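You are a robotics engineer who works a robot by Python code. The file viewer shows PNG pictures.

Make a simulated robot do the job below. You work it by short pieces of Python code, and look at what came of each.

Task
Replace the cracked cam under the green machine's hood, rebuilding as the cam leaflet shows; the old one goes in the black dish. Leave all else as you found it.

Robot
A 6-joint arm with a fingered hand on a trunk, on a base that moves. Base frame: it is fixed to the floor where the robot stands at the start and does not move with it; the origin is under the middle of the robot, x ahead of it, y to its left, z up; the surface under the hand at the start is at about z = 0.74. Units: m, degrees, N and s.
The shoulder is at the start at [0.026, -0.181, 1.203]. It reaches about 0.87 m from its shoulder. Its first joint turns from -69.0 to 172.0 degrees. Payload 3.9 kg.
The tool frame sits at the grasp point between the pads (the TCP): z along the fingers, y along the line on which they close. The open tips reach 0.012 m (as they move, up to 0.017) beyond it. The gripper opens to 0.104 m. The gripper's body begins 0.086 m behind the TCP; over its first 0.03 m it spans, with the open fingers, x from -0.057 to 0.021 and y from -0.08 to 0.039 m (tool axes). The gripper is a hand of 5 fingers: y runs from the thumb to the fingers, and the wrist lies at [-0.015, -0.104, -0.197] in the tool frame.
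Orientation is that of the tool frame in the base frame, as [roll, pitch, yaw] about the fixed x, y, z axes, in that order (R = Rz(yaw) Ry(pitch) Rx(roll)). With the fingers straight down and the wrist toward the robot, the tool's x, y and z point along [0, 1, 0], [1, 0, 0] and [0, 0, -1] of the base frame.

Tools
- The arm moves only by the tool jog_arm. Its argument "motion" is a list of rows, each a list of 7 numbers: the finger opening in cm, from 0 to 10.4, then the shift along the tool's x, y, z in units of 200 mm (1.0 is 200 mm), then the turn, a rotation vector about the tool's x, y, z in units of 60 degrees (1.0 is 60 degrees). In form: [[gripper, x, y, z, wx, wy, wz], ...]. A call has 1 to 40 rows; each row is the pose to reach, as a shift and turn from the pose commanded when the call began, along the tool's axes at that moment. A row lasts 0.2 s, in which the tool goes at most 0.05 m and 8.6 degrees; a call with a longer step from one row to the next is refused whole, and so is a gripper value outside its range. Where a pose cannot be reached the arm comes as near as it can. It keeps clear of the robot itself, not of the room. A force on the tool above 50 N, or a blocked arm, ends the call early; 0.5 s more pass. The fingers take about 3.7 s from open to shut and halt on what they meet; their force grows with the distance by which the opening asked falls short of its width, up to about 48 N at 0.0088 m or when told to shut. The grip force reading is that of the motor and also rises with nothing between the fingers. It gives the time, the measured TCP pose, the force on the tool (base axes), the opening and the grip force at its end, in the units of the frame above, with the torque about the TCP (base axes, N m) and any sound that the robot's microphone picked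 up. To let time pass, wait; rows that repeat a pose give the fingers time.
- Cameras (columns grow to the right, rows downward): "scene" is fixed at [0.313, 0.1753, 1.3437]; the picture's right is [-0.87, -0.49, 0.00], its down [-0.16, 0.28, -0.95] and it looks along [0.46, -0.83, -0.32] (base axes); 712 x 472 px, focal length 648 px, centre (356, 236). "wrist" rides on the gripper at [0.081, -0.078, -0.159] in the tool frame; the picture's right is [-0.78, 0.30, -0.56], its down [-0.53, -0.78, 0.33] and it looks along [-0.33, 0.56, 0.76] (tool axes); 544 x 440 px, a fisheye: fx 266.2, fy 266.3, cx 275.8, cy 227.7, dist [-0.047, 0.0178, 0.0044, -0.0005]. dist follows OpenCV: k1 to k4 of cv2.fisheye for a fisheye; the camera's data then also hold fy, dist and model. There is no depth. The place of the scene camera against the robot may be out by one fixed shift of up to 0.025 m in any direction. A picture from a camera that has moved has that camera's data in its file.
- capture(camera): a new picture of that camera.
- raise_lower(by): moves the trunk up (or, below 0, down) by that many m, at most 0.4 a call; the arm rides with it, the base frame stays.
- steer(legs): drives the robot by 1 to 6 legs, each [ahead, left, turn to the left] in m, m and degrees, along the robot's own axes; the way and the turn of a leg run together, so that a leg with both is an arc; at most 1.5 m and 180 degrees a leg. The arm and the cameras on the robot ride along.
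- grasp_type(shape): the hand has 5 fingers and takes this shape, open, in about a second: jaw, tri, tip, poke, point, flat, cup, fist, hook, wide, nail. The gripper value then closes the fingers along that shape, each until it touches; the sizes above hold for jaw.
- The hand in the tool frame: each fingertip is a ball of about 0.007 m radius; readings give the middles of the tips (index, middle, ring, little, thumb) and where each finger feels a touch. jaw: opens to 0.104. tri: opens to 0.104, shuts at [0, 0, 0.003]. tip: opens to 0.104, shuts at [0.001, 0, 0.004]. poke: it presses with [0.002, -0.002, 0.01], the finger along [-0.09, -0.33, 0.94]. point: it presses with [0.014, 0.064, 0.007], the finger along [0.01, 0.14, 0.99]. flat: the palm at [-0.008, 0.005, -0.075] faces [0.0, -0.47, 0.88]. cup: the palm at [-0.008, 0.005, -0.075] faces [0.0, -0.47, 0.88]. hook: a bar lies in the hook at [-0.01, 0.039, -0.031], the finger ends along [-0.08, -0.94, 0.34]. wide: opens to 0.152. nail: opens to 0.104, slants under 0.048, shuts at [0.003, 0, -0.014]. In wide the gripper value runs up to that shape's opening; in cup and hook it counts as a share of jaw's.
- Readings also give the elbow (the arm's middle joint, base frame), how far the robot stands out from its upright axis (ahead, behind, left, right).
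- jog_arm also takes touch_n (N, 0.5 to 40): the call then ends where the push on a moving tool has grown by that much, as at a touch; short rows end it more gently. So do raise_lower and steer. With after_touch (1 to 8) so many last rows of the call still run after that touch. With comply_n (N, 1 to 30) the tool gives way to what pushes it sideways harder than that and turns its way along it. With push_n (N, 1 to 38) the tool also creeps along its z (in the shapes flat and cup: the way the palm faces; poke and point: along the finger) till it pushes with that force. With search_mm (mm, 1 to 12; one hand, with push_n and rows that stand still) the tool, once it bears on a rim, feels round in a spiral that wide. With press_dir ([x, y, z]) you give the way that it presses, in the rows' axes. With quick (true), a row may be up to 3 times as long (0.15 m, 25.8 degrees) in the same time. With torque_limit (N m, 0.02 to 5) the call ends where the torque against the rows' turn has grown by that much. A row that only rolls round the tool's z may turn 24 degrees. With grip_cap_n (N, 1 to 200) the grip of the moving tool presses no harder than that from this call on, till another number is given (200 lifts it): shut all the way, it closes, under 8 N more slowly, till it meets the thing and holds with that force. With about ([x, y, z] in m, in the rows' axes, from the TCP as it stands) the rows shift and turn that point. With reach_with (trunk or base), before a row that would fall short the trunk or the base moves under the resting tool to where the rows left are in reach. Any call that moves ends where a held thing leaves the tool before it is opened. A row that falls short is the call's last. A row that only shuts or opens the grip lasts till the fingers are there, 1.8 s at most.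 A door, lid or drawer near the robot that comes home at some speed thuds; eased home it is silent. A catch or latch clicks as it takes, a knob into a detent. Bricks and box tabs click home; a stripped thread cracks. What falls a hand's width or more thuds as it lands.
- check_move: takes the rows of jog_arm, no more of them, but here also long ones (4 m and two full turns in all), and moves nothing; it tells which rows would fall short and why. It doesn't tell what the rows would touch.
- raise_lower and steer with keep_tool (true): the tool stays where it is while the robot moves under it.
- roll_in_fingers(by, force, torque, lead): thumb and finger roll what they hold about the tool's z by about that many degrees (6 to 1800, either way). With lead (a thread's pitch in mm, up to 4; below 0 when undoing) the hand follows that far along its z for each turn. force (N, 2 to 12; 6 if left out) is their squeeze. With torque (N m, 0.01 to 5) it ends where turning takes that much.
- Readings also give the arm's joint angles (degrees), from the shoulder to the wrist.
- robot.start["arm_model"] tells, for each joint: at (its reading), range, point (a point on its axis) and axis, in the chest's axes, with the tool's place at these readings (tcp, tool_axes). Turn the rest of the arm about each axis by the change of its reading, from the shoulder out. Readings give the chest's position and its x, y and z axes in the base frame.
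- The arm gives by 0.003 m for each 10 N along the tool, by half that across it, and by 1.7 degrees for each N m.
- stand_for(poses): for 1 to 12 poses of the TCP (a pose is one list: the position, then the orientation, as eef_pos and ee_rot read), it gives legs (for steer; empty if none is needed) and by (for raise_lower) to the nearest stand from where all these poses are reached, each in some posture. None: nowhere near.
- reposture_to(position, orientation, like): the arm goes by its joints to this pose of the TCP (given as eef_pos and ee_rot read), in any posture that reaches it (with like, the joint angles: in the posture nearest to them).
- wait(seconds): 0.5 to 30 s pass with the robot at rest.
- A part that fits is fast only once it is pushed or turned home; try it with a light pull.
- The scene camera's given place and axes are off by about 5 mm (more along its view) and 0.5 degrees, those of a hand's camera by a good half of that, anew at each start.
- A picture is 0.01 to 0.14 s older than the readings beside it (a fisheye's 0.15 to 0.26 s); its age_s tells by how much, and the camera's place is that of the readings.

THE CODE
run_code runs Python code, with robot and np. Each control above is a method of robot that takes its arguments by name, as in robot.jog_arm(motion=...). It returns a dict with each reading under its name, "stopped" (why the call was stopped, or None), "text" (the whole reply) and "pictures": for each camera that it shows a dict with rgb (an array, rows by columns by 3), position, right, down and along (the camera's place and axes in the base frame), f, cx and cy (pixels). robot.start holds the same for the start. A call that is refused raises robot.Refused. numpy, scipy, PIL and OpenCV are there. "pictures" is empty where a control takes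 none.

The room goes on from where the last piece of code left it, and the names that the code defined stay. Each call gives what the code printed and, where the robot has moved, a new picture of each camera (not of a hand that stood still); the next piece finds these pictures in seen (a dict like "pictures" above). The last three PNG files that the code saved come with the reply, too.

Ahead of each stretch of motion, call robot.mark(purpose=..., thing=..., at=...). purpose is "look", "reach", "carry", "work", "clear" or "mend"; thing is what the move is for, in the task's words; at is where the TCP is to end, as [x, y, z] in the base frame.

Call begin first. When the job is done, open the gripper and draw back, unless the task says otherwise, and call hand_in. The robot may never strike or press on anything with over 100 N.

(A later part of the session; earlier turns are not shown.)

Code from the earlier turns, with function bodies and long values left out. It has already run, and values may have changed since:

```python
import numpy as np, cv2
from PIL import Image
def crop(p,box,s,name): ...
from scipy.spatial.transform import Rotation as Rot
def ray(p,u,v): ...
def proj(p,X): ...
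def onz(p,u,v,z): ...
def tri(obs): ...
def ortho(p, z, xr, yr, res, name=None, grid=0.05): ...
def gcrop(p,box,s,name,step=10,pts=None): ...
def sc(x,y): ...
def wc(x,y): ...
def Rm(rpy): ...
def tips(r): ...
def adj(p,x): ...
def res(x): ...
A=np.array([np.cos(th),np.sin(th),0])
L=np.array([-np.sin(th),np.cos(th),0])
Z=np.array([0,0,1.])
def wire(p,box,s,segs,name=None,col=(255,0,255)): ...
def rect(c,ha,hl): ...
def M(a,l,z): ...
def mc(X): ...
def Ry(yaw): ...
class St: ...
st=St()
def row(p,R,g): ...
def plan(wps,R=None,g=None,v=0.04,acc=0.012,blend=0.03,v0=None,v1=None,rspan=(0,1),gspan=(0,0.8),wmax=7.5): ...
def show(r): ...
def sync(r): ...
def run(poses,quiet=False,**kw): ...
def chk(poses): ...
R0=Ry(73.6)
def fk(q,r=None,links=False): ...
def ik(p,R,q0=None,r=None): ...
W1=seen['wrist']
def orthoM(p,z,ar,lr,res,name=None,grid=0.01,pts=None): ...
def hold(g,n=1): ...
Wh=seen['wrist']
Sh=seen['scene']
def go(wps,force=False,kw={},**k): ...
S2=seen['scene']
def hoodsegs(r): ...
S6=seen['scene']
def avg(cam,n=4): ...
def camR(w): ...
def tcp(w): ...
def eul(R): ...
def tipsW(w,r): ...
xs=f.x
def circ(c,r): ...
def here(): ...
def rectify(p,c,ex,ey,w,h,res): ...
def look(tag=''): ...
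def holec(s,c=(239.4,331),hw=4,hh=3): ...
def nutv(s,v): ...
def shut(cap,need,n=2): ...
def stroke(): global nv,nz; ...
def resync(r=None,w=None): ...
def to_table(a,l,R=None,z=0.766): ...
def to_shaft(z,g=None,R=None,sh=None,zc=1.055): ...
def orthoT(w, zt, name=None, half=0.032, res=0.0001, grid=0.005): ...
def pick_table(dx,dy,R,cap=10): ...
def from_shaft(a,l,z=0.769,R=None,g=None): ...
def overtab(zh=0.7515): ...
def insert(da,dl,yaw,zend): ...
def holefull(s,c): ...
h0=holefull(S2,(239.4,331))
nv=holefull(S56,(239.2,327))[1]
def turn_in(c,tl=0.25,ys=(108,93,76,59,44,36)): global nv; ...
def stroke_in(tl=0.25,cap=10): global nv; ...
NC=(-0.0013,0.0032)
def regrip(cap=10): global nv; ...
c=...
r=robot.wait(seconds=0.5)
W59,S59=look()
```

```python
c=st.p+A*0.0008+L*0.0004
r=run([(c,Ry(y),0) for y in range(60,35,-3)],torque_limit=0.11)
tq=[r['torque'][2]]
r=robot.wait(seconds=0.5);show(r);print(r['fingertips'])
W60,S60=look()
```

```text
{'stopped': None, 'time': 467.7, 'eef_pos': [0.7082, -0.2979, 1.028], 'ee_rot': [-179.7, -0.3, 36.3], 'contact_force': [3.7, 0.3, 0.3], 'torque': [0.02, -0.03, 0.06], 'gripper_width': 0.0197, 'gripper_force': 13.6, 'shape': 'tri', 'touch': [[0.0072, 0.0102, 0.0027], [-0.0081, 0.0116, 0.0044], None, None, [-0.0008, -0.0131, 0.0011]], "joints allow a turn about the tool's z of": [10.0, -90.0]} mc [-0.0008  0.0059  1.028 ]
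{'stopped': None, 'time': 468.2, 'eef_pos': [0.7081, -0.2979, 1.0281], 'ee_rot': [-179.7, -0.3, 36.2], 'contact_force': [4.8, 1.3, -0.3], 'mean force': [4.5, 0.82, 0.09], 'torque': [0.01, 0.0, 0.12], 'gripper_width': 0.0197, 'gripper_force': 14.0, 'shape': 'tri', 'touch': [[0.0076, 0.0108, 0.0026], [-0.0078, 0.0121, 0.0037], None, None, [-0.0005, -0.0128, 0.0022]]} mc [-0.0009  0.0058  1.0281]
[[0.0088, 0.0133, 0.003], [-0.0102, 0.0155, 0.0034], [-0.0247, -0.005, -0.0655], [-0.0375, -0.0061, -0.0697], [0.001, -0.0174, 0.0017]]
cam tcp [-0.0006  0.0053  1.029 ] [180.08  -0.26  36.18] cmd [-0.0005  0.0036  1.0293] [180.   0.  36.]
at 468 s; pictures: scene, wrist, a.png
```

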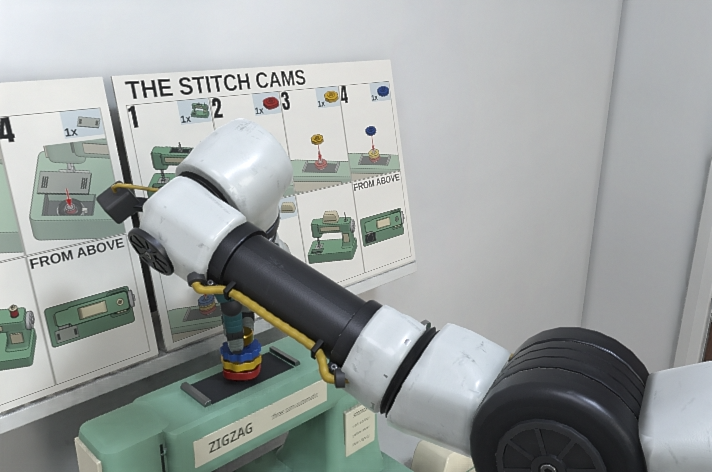

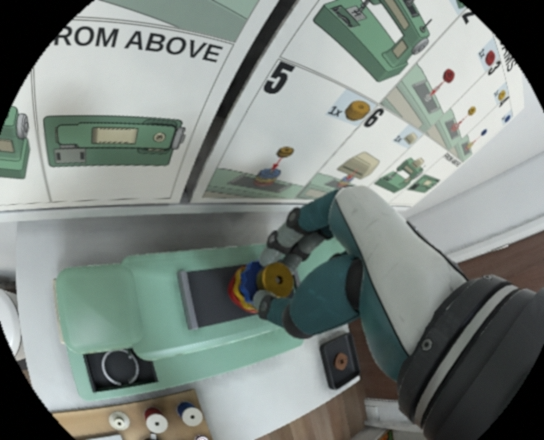

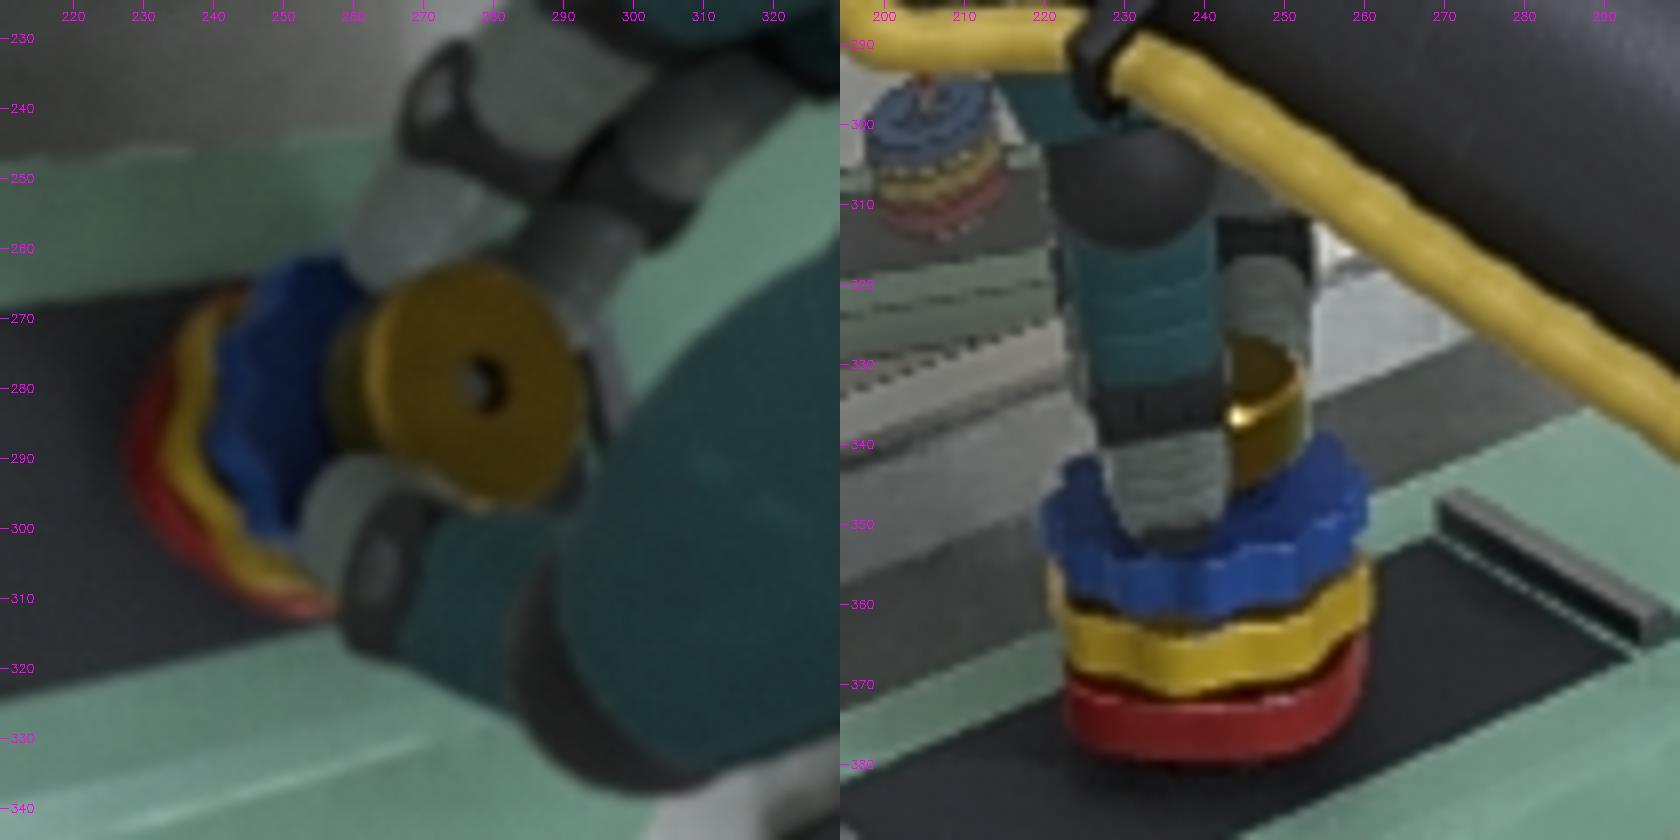

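```python
robot.mark(purpose='clear',thing='brass nut',at=list(M(-0.01,0.0,1.07)))
r=run(hold(4.2,1),quiet=True);print(r['gripper_width'],r.get('heard'))
r=run(plan([st.p+Z*0.02,M(-0.01,0.0,1.07)],R=R0,g=6,v=0.02),quiet=True)
S61,_=avg('scene',6);print(holefull(S61,(239.4,331)),h0,holefull(S6,(239.4,331)),holec(S61),holec(S2))
for s in(S61,S6,S2): print(s['rgb'][342:349,234:241,0].mean(1).round(1))
Image.fromarray(np.hstack([np.array(Image.fromarray(s['rgb']).crop((210,320,275,385)).resize((650,650),Image.BICUBIC)) for s in(S61,S2)])).save('b.png')
```

```text
0.0426 None
[239.3723 331.154 ] [239.3787 331.1292] [239.3742 331.1261] (np.float64(238.836), np.float64(331.187)) (np.float64(238.843), np.float64(331.165))
[76.4 76.4 76.6 76.6 52.3 22.6 25.1]
[78.7 78.1 79.1 78.4 51.  21.1 24.3]
[83.  83.3 83.6 83.3 54.3 23.9 25.9]
at 472 s; pictures: scene, wrist, b.png
```

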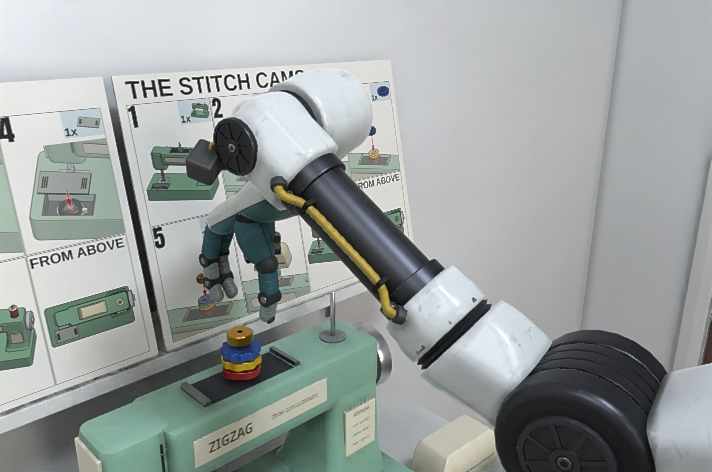

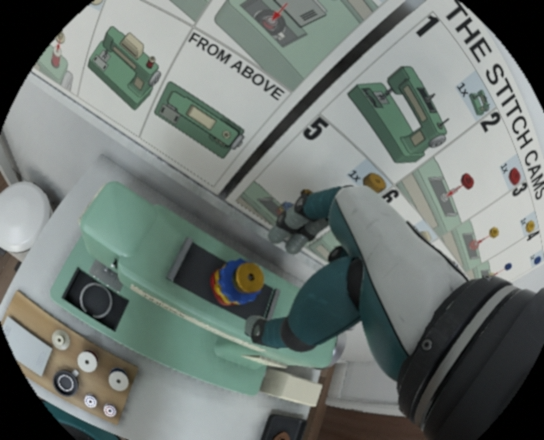

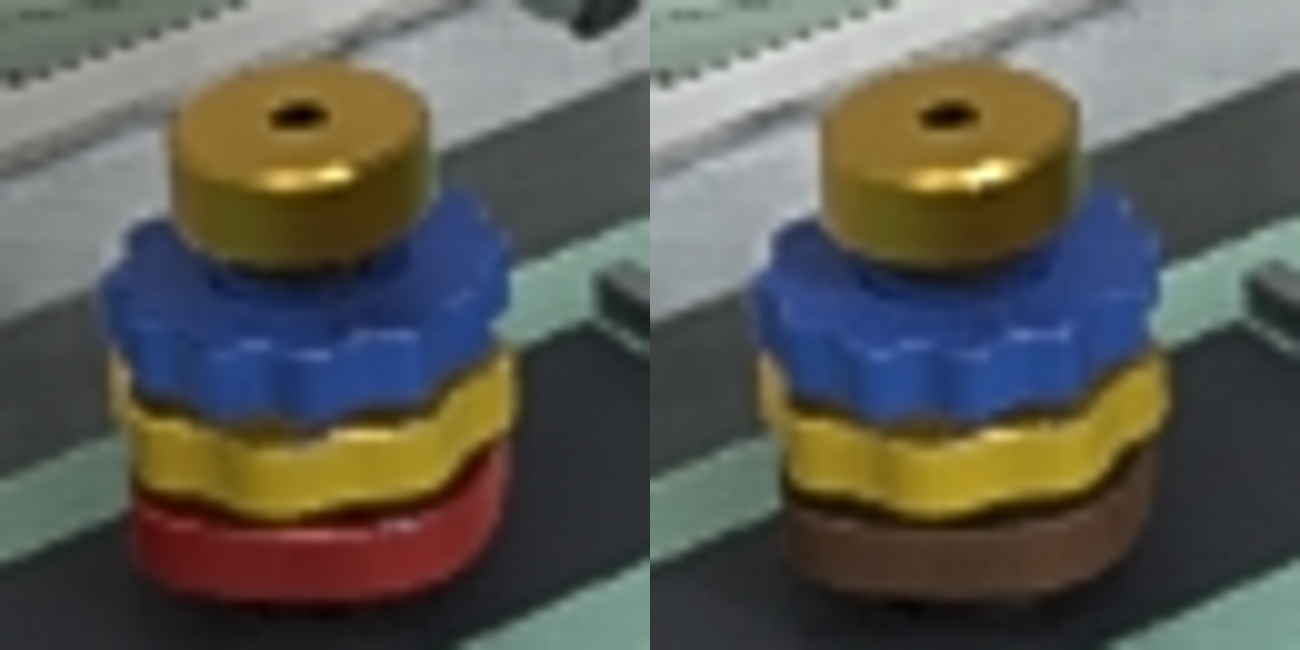

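```python
resync()
robot.mark(purpose='reach',thing='hood',at=list(M(-0.078,-0.288,0.768)))
r=go([M(-0.10,-0.10,1.068),M(-0.10,-0.285,1.02),M(-0.078,-0.288,0.835)],R=Ry(72.5),g=8,blend=[0.05,0.1])
if r:
    r=robot.grasp_type(shape='jaw');st.r=r;st.g=10.4
    W62,_=avg('wrist',3)
    a=orthoM(W62,0.7405,(-0.14,0.0),(-0.38,-0.2),0.0002);b=orthoM(W1,0.979,(-0.062,0.078),(-0.0885,0.0915),0.0002)
    Image.fromarray(a).save('a.png');Image.fromarray(b).save('b.png')
    print(mc(tcp(W62)[0]),mc(r['eef_pos']))
```

```text
resync [-0.0102  0.0008  1.0697] [180.12   0.12  73.61]
{'stopped': None, 'time': 475.9, 'eef_pos': [0.5509, -0.5573, 0.8328], 'ee_rot': [180.0, -0.2, 72.6], 'contact_force': [0.2, 0.1, 0.1], 'torque': [0.0, -0.03, -0.02], 'gripper_width': 0.0786, 'gripper_force': 0.1, 'shape': 'tri', "joints allow a turn about the tool's z of": [90.0, -40.0]} mc [-0.0785 -0.2874  0.8328]
[-0.0795 -0.2875  0.8342] [-0.0786 -0.2874  0.8325]
at 477 s; pictures: scene, wrist, a.png, b.png
```

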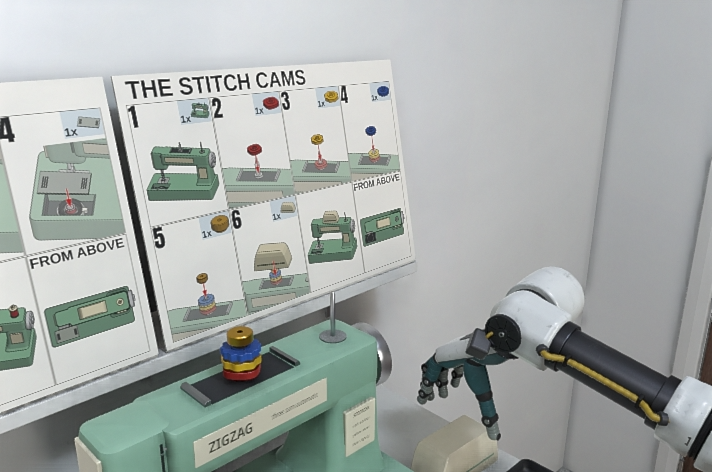

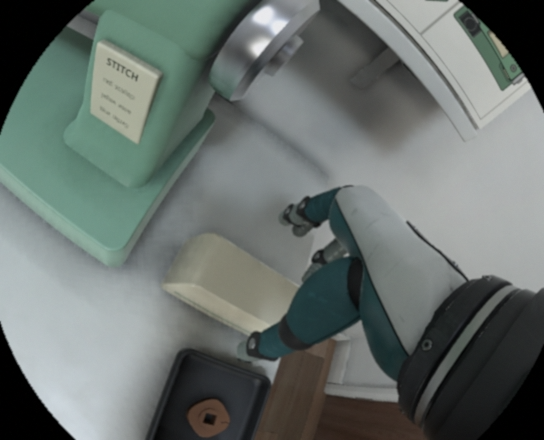

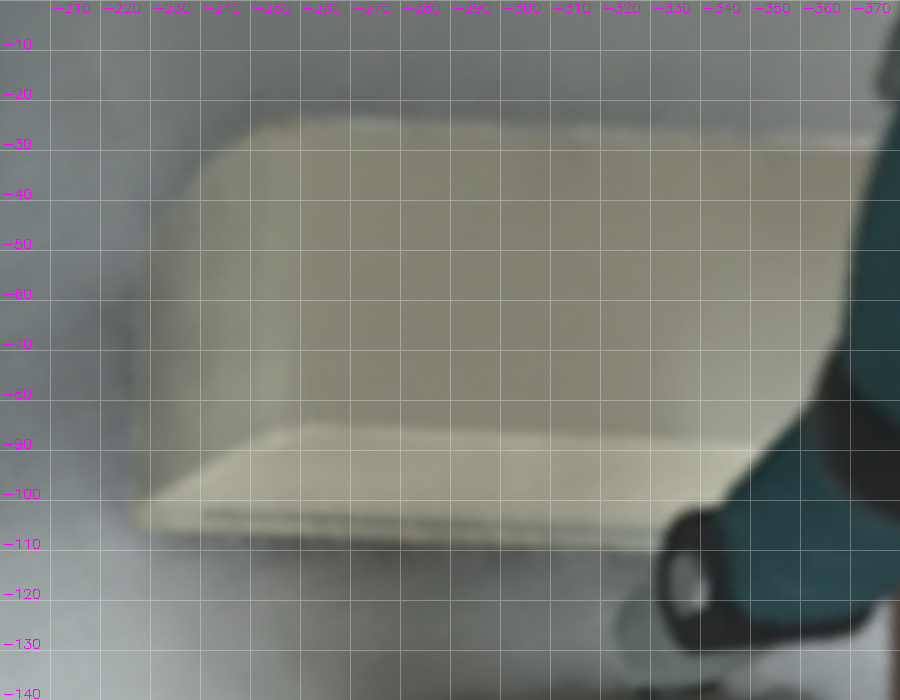

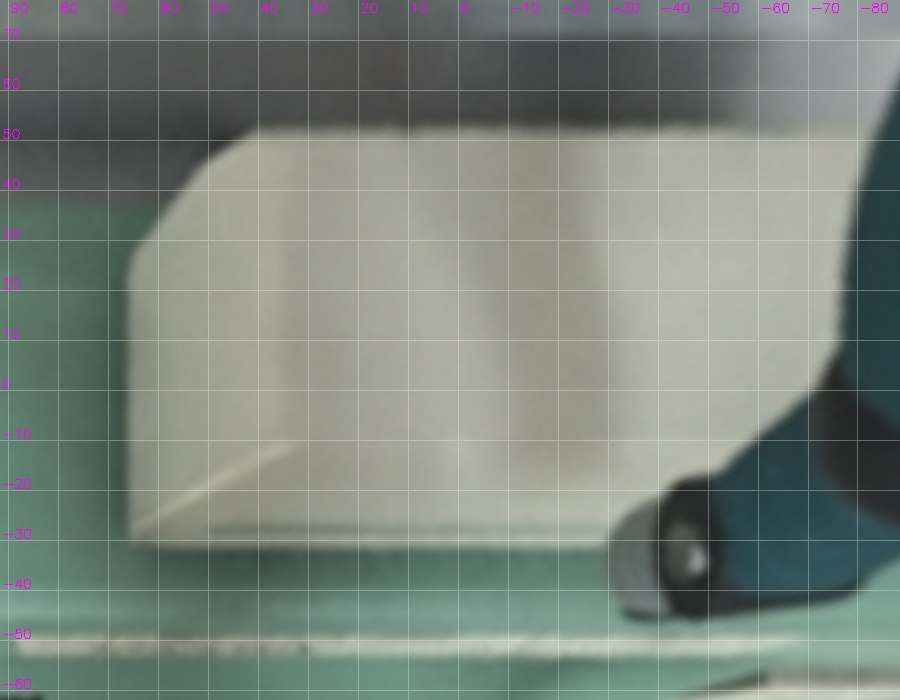

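```python
print(r['fingertips'],r['time'])
resync(w=W62);st.R=Ry(72.5)
r=run(plan([M(-0.078,-0.2898,0.824)],R=Ry(71.6),g=8.0,v=0.003,acc=0.003));print(r['fingertips'])
if min(t[1] for t in r['fingertips'][:4])>0.04:
    r=run(plan([M(-0.078,-0.2898,0.7665)],v=0.02),touch_n=4)
    W63=here()
    if not r['stopped']:
        r=run(hold(3.5,3),grip_cap_n=16);print(r['fingertips'])
        W64=here();r64=dict(r)
        ims=[orthoT(w,0.026,half=0.08,res=0.0003,grid=0.01) for w in(Wh,W64)];Image.fromarray(np.hstack(ims)).save('a.png')
```

```text
[[0.006, 0.0581, 0.0027], [-0.0107, 0.0597, 0.0043], [-0.0265, 0.0511, 0.002], [-0.044, 0.0496, -0.0146], [0.0001, -0.0601, 0.0018]] 476.8
resync [-0.079  -0.2875  0.8334] [179.97  -0.27  72.55]
{'stopped': None, 'time': 478.2, 'eef_pos': [0.5507, -0.56, 0.8245], 'ee_rot': [-179.9, -0.4, 71.5], 'contact_force': [-0.2, 1.4, -0.1], 'torque': [-0.02, -0.01, 0.02], 'gripper_width': 0.062, 'gripper_force': 0.1, 'shape': 'jaw', "joints allow a turn about the tool's z of": [90.0, -40.0]} mc [-0.0779 -0.29    0.8245]
[[0.0069, 0.0374, 0.0061], [-0.0109, 0.0422, 0.0023], [-0.027, 0.048, 0.0], [-0.0429, 0.0481, -0.0153], [0.0004, -0.0304, 0.005]]
at 478 s; pictures: scene, wrist
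```

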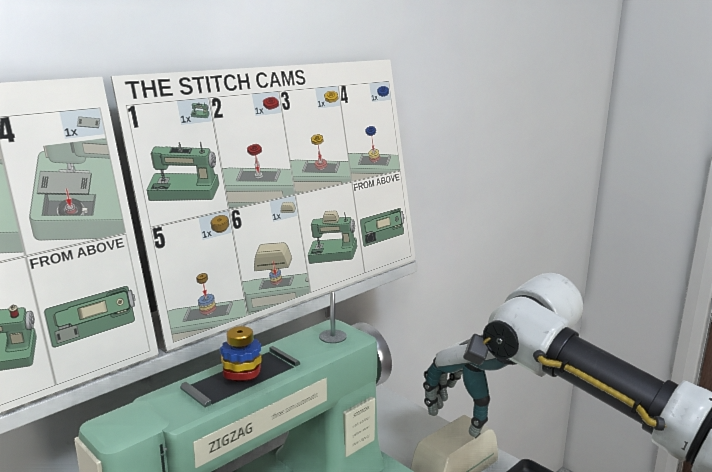

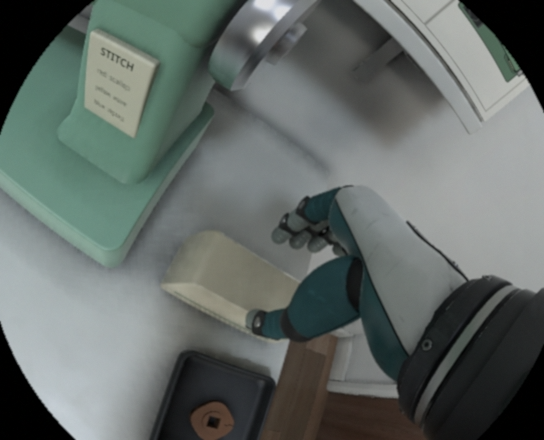

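```python
r=run(hold(8.4,2));print(r['fingertips'])
```

```text
{'stopped': None, 'time': 479.0, 'eef_pos': [0.5507, -0.5601, 0.8246], 'ee_rot': [-179.8, -0.3, 71.5], 'contact_force': [-0.1, 0.0, 0.3], 'mean force': [0.01, 0.26, 0.32], 'torque': [0.0, 0.0, 0.02], 'gripper_width': 0.0832, 'gripper_force': 0.0, 'shape': 'jaw', "joints allow a turn about the tool's z of": [90.0, -40.0]} mc [-0.0779 -0.2901  0.8246]
[[0.0061, 0.0484, 0.0042], [-0.0105, 0.0484, 0.0043], [-0.0269, 0.0498, -0.0004], [-0.0434, 0.0498, -0.0157], [0.0005, -0.05, 0.0028]]
at 479 s; pictures: scene, wrist
```

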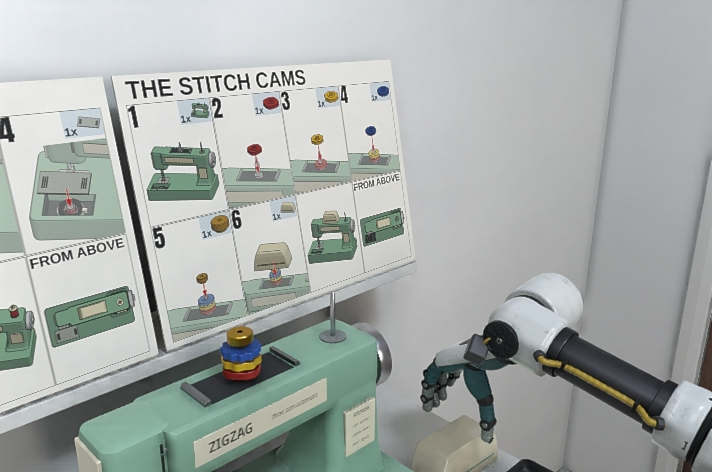

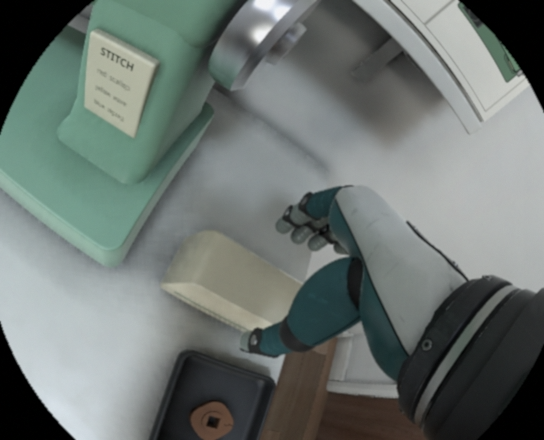

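```python
r=run(plan([M(-0.078,-0.2898,0.7665)],v=0.02,g=7.8),touch_n=4)
W63=here()
if not r['stopped']:
    r=run(hold(3.5,3),grip_cap_n=16);print(r['fingertips'])
    W64=here();r64=dict(r)
    ims=[orthoT(w,0.026,half=0.08,res=0.0002,grid=0.01) for w in(Wh,W64)];Image.fromarray((np.hstack(ims)*0.9).astype(np.uint8)).save('a.png')
```

```text
{'stopped': None, 'time': 481.7, 'eef_pos': [0.5524, -0.5581, 0.7649], 'ee_rot': [-179.9, -0.3, 71.5], 'contact_force': [0.3, 0.1, -0.2], 'torque': [-0.04, -0.01, 0.0], 'gripper_width': 0.0787, 'gripper_force': 0.0, 'shape': 'jaw', "joints allow a turn about the tool's z of": [80.0, -30.0]} mc [-0.0768 -0.2877  0.7649]
cam tcp [-0.0761 -0.2882  0.7663] [180.01  -0.37  71.51] cmd [-0.078  -0.2898  0.7665] [180.    0.   71.6]
{'stopped': None, 'time': 483.1, 'eef_pos': [0.5522, -0.5582, 0.7646], 'ee_rot': [-179.8, -0.3, 71.5], 'contact_force': [0.4, 0.4, -0.7], 'mean force': [0.11, 0.13, 0.07], 'torque': [-0.02, -0.02, 0.01], 'gripper_width': 0.0486, 'gripper_force': 15.2, 'shape': 'jaw', 'touch': [[0.0068, 0.027, 0.0042], [-0.0112, 0.0274, 0.0047], [-0.0264, 0.0266, 0.0], [-0.0422, 0.0242, -0.0118], [0.0014, -0.0298, 0.003]], "joints allow a turn about the tool's z of": [80.0, -30.0]} mc [-0.077  -0.2879  0.7646]
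[[0.0059, 0.0319, 0.0041], [-0.0112, 0.031, 0.0037], [-0.0269, 0.0306, 0.0002], [-0.043, 0.0303, -0.0115], [0.0011, -0.0343, 0.003]]
cam tcp [-0.0763 -0.2883  0.766 ] [180.02  -0.35  71.48] cmd [-0.078  -0.2898  0.7665] [180.    0.   71.6]
at 483 s; pictures: scene, wrist, a.png
```

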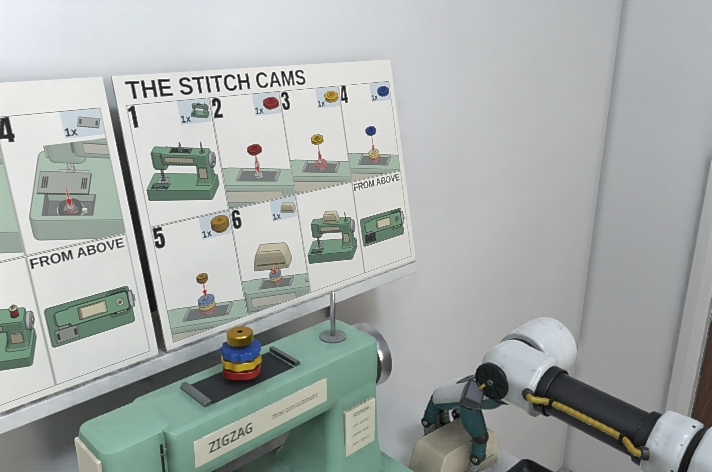

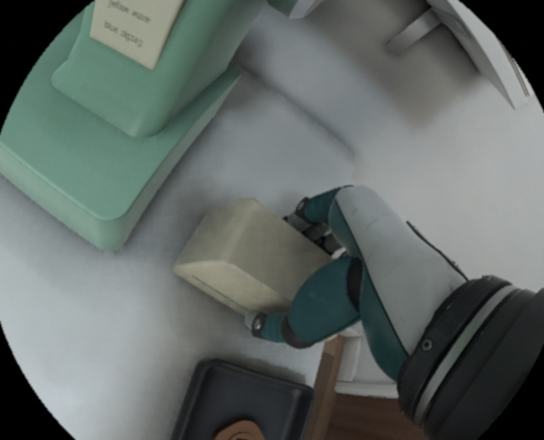

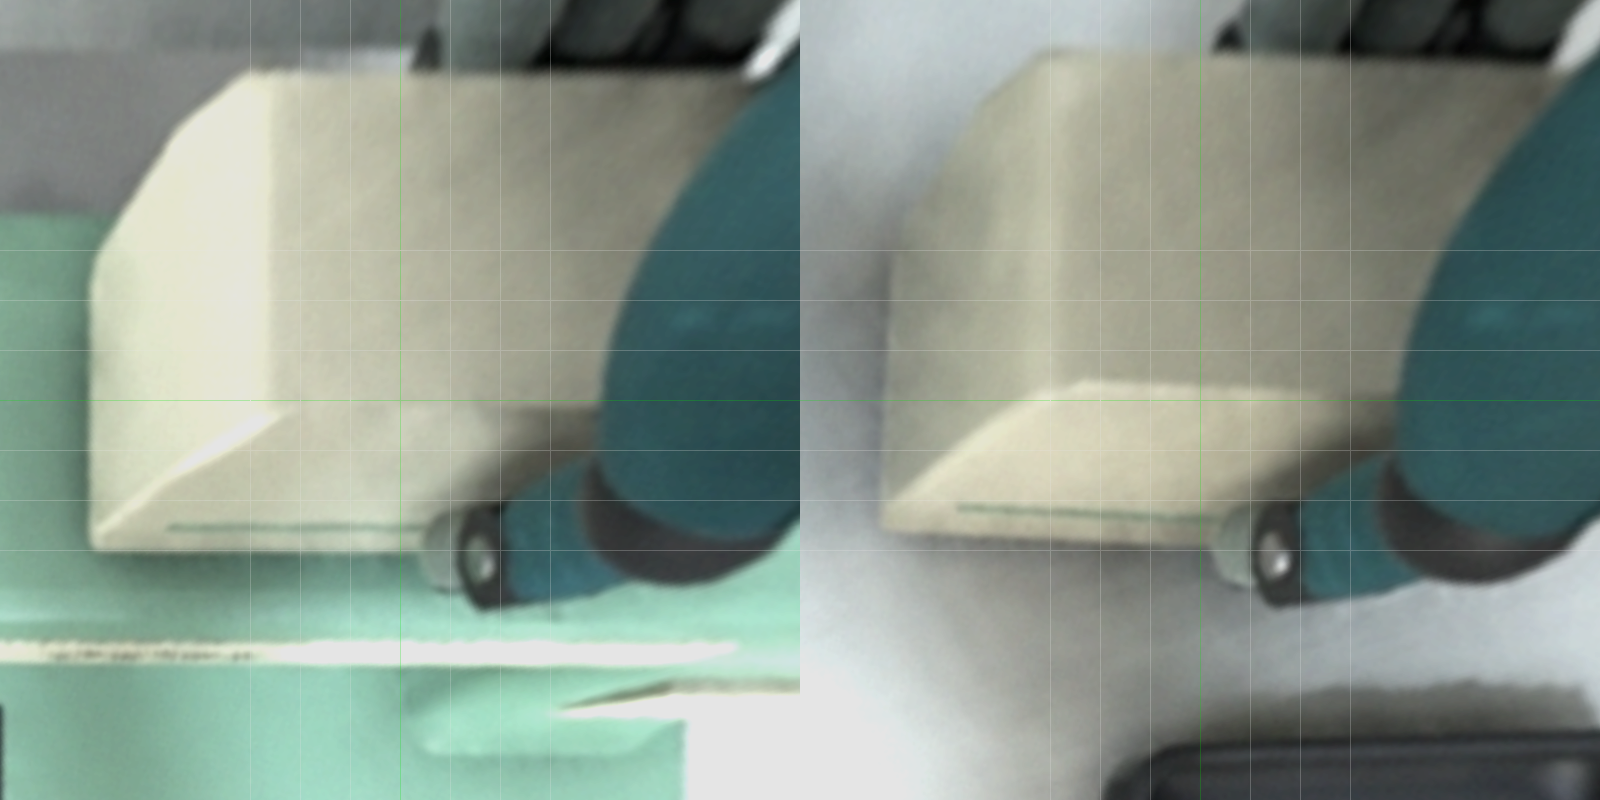

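```python
resync(w=W64)
robot.mark(purpose='carry',thing='hood',at=list(M(-0.0005,0.0015,1.004)))
r=go([st.p+Z*0.06,M(-0.11,-0.292,1.04),M(-0.10,-0.02,1.078),M(-0.0005,0.0015,1.075),M(-0.0005,0.0015,1.064)],R=Ry(76.1),blend=[0.03,0.1,0.06,0.01],v=0.036,v0=0.005,rspan=(0.1,0.9))
W65,_=avg('wrist',3);S65,_=avg('scene',3);S65=adj(S65,xs);r65=dict(r);print(mc(tcp(W65)[0]),eul(tcp(W65)[1]))
ims=[orthoT(w,0.026,half=0.08,res=0.0002,grid=0.01) for w in(W64,W65)];Image.fromarray((np.hstack(ims)*0.9).astype(np.uint8)).save('a.png')
```

```text
resync [-0.0766 -0.2881  0.7653] [180.11  -0.33  71.49]
{'stopped': None, 'time': 487.6, 'eef_pos': [0.7057, -0.3005, 1.0656], 'ee_rot': [-179.8, 0.0, 76.2], 'contact_force': [0.9, -0.3, -0.5], 'torque': [0.01, 0.0, 0.03], 'gripper_width': 0.0484, 'gripper_force': 15.2, 'shape': 'jaw', 'touch': [[0.0062, 0.027, 0.0045], [-0.0109, 0.0263, 0.0038], [-0.0271, 0.026, -0.0001], [-0.0425, 0.0247, -0.0123], [-0.0003, -0.0296, 0.0033]], "joints allow a turn about the tool's z of": [50.0, -50.0]} mc [-0.0025  0.0027  1.0656]
[-0.0031  0.0025  1.0662] [180.08   0.15  76.19]
at 488 s; pictures: scene, wrist, a.png
```

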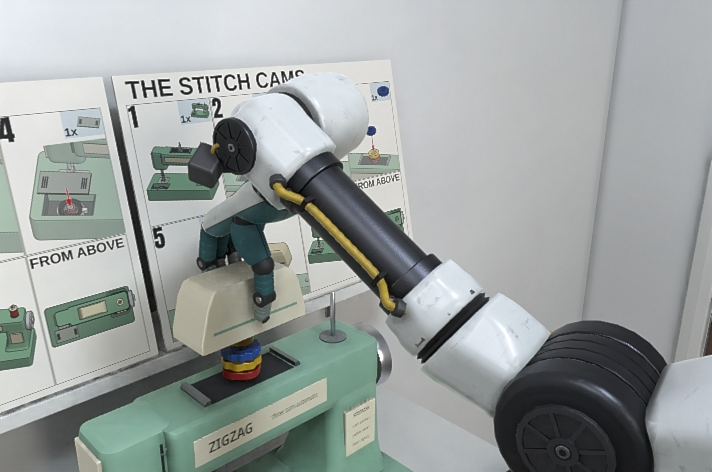

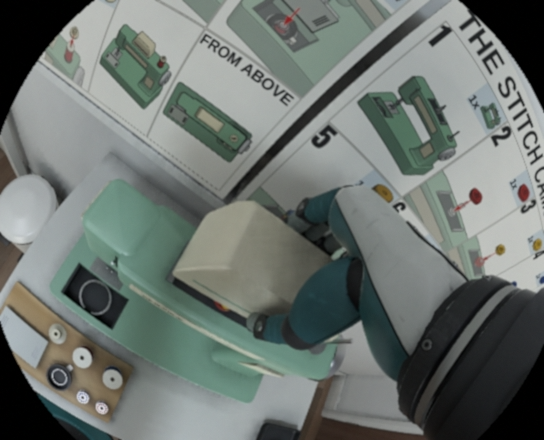

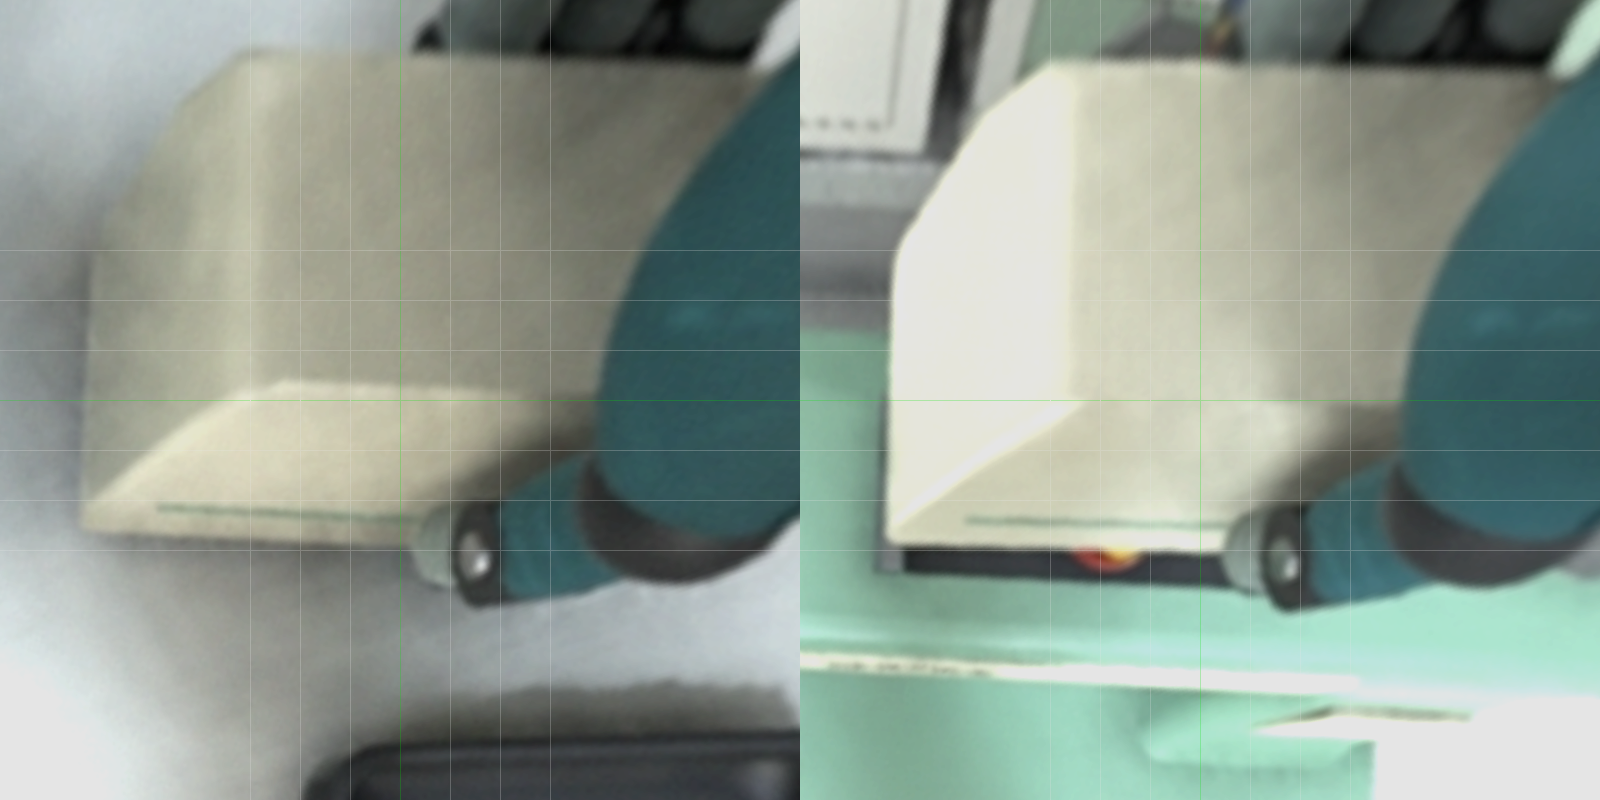

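```python
resync(r65,W65)
Rh=Rm([180.3,0,74.8])
r=run(plan([M(0.0,0.0033,1.057),M(0.0,0.0036,1.014)],R=Rh,v=0.005,acc=0.005,blend=0.003),touch_n=3)
W66,_=avg('wrist',3);S66,_=avg('scene',4);S66=adj(S66,xs);r66=dict(r);print(mc(tcp(W66)[0]),eul(tcp(W66)[1]))
dz=(tcp(W66)[0][2]+r['eef_pos'][2])/2-1.0049;print(dz)
Sh_=adj(Sh,xs)
a=orthoM(Sh_,0.9805,(-0.045,0.035),(-0.08,0.08),0.00016);b=orthoM(S66,0.9805+dz,(-0.045,0.035),(-0.08,0.08),0.00016)
Image.fromarray(np.vstack([a,b])).save('a.png')
a=orthoM(Wh,0.979,(-0.06,0.035),(-0.04,0.1),0.00016);b=orthoM(W66,0.979+dz,(-0.06,0.035),(-0.04,0.1),0.00016)
Image.fromarray(np.vstack([a,b])).save('b.png')
```

```text
resync [-0.0028  0.0026  1.0659] [180.14   0.08  76.2 ]
{'stopped': None, 'time': 490.3, 'eef_pos': [0.709, -0.3021, 1.0147], 'ee_rot': [-179.7, -0.1, 74.7], 'contact_force': [0.6, -1.0, -1.7], 'torque': [-0.01, -0.03, 0.01], 'gripper_width': 0.0484, 'gripper_force': 16.0, 'shape': 'jaw', 'touch': [[0.0064, 0.0268, 0.0034], [-0.011, 0.0262, 0.0045], [-0.0269, 0.0263, 0.0008], [-0.043, 0.0255, -0.0119], [-0.0018, -0.03, 0.0033]], "joints allow a turn about the tool's z of": [50.0, -50.0]} mc [0.0012 0.0021 1.0147]
[-0.0003  0.0033  1.0139] [180.3   -0.08  74.75]
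0.009392480557852467
at 490 s; pictures: scene, wrist, a.png, b.png
```

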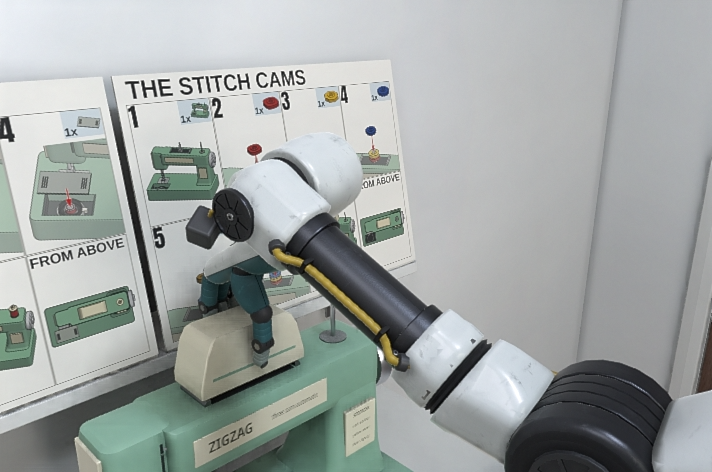

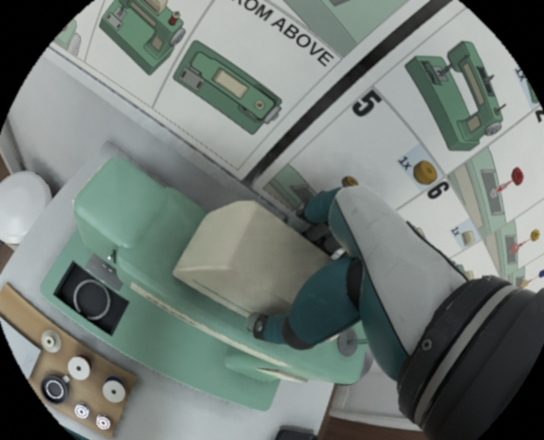

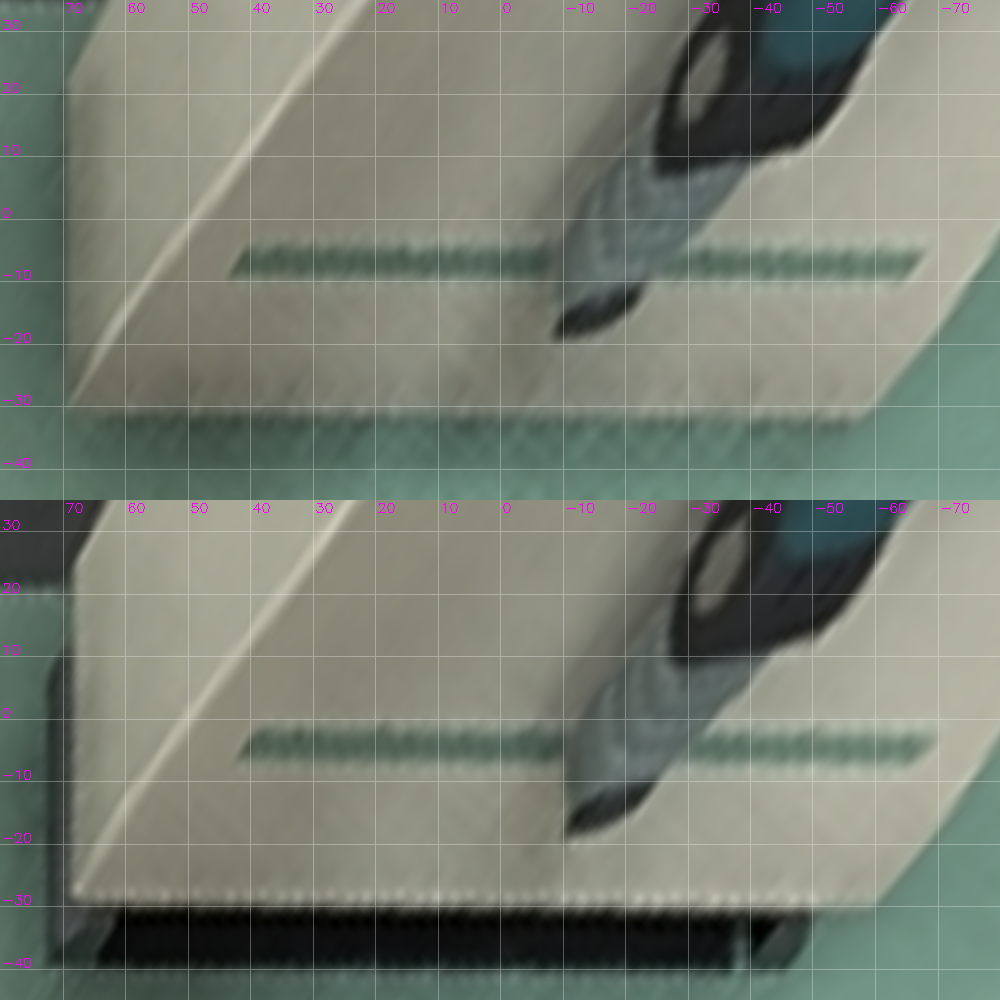

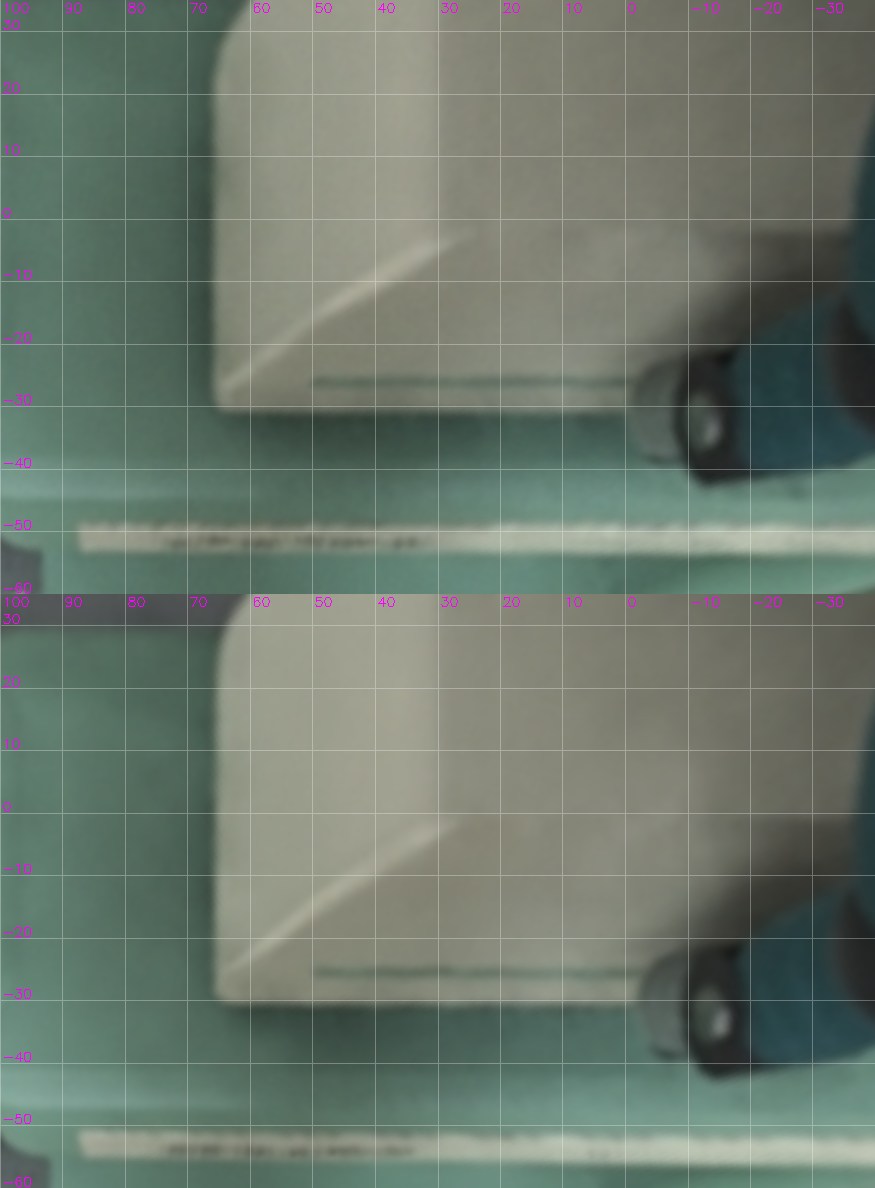

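```python
robot.mark(purpose='work',thing='hood',at=list(M(0,0.0035,1.003)))
r=run([(st.p-Z*d,st.R,st.g) for d in np.r_[0.002,0.004,0.006,np.arange(0.0072,0.0205,0.0012)]],touch_n=20)
print(r['text'])
def cmp_hood():
    s,_=avg('scene',4);s=adj(s,xs)
    a=orthoM(Sh_,0.9805,(-0.045,0.035),(-0.08,0.08),0.00016);b=orthoM(s,0.9805,(-0.045,0.035),(-0.08,0.08),0.00016)
    Image.fromarray(np.vstack([a,b])).save('a.png');return s
S67=cmp_hood()
```

```text
{'stopped': None, 'time': 493.5, 'eef_pos': [0.7089, -0.3007, 1.0032], 'ee_rot': [179.7, -0.1, 74.7], 'contact_force': [-2.6, 3.0, 13.3], 'torque': [0.0, 0.16, 0.06], 'gripper_width': 0.0479, 'gripper_force': 15.5, 'shape': 'jaw', 'touch': [[0.0062, 0.0252, 0.0037], [-0.0109, 0.0259, 0.0038], [-0.0264, 0.0255, 0.0006], [-0.0435, 0.0255, -0.0126], [-0.0011, -0.0293, 0.003]], "joints allow a turn about the tool's z of": [50.0, -50.0], 'heard': 'snap'} mc [0.0007 0.0034 1.0032]
time: 493.5
eef_pos: [0.7089, -0.3007, 1.0032]
ee_rot: [179.7, -0.1, 74.7]
contact_force: [-2.6, 3.0, 13.3]
torque: [0.0, 0.16, 0.06]
gripper_width: 0.0479
gripper_force: 15.5
shape: jaw
fingertips: [[0.0055, 0.0314, 0.0039], [-0.0107, 0.0301, 0.0042], [-0.0269, 0.0306, 0.0002], [-0.0432, 0.0289, -0.0126], [0.0004, -0.0348, 0.0021]]
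touch: [[0.0062, 0.0252, 0.0037], [-0.0109, 0.0259, 0.0038], [-0.0264, 0.0255, 0.0006], [-0.0435, 0.0255, -0.0126], [-0.0011, -0.0293, 0.003]]
joint angles: [65.3, 4.9, 0.0, 57.0, -4.7, -82.3, 10.8]
elbow: [0.3295, -0.2106, 1.0763]
joints allow a turn about the tool's z of: [50.0, -50.0]
trunk travel left (down, up): [-0.308, 0.149]
robot x, y, heading: [-0.0028, -0.0007, 0.1]
stands out: [0.771, 0.284, 0.284, 0.368]
chest position: [-0.0143, -0.0009, 1.2046]
chest axes: [[0.9982, 0.0001, -0.0596], [0.0, 1.0, 0.0011], [0.0596, -0.0011, 0.9982]]
heard: snap
at 494 s; pictures: scene, wrist, a.png
```

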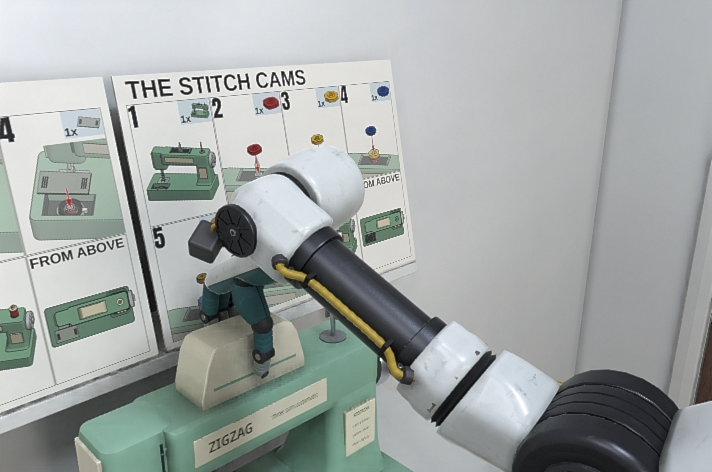

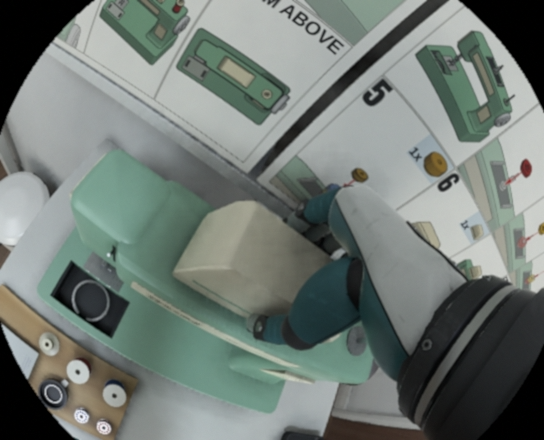

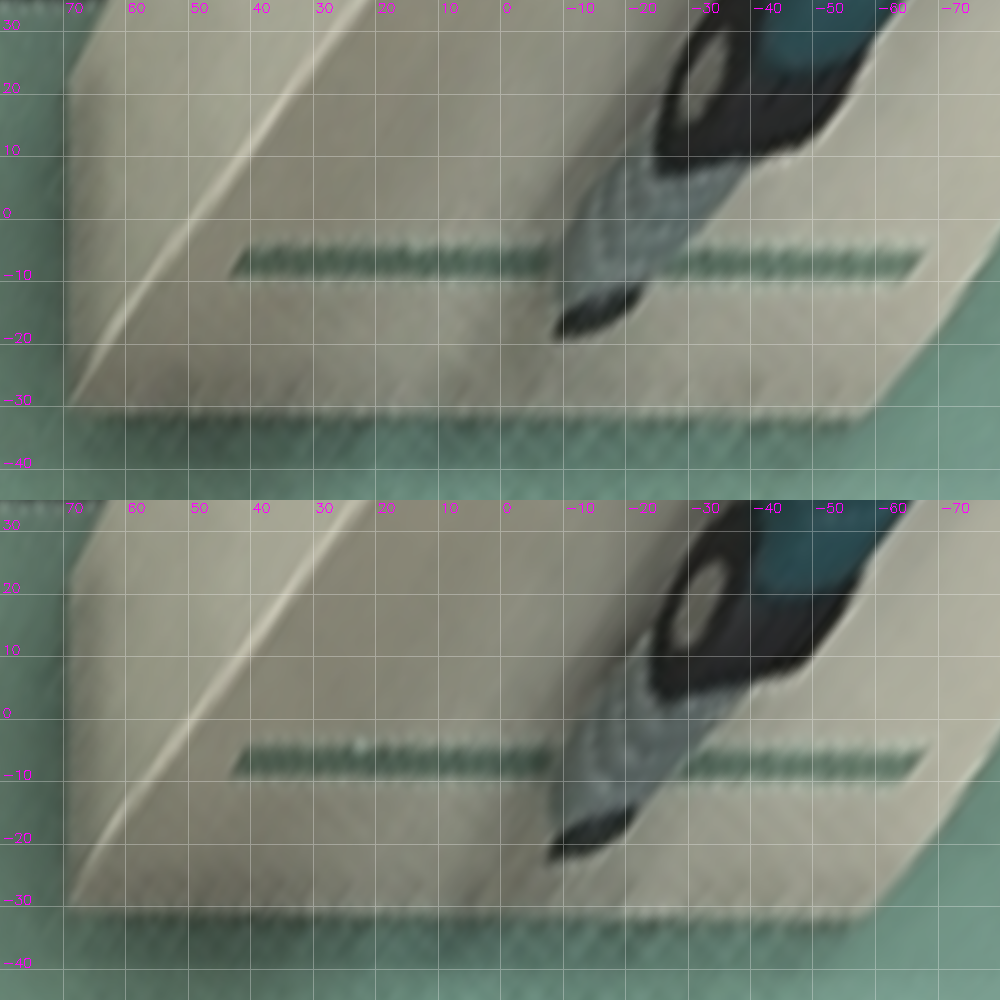

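```python
r=run([(st.p+Z*d,st.R,st.g) for d in(0.003,0.006,0.0085,0.0105,0.012,0.0128,0.0128,0.0128)])
S68=cmp_hood()
```

```text
{'stopped': None, 'time': 495.2, 'eef_pos': [0.7092, -0.3014, 1.0044], 'ee_rot': [-179.7, -0.1, 74.9], 'contact_force': [-0.1, 2.5, -3.0], 'mean force': [-0.01, 2.34, -2.7], 'torque': [0.07, 0.02, 0.06], 'gripper_width': 0.0478, 'gripper_force': 15.6, 'shape': 'jaw', 'touch': [[0.0058, 0.0267, 0.0045], [-0.011, 0.0263, 0.004], [-0.027, 0.0247, 0.0004], [-0.0423, 0.0246, -0.0129], [-0.0007, -0.0298, 0.0031]], "joints allow a turn about the tool's z of": [50.0, -50.0]} mc [0.0011 0.0028 1.0044]
at 495 s; pictures: scene, wrist, a.png
```

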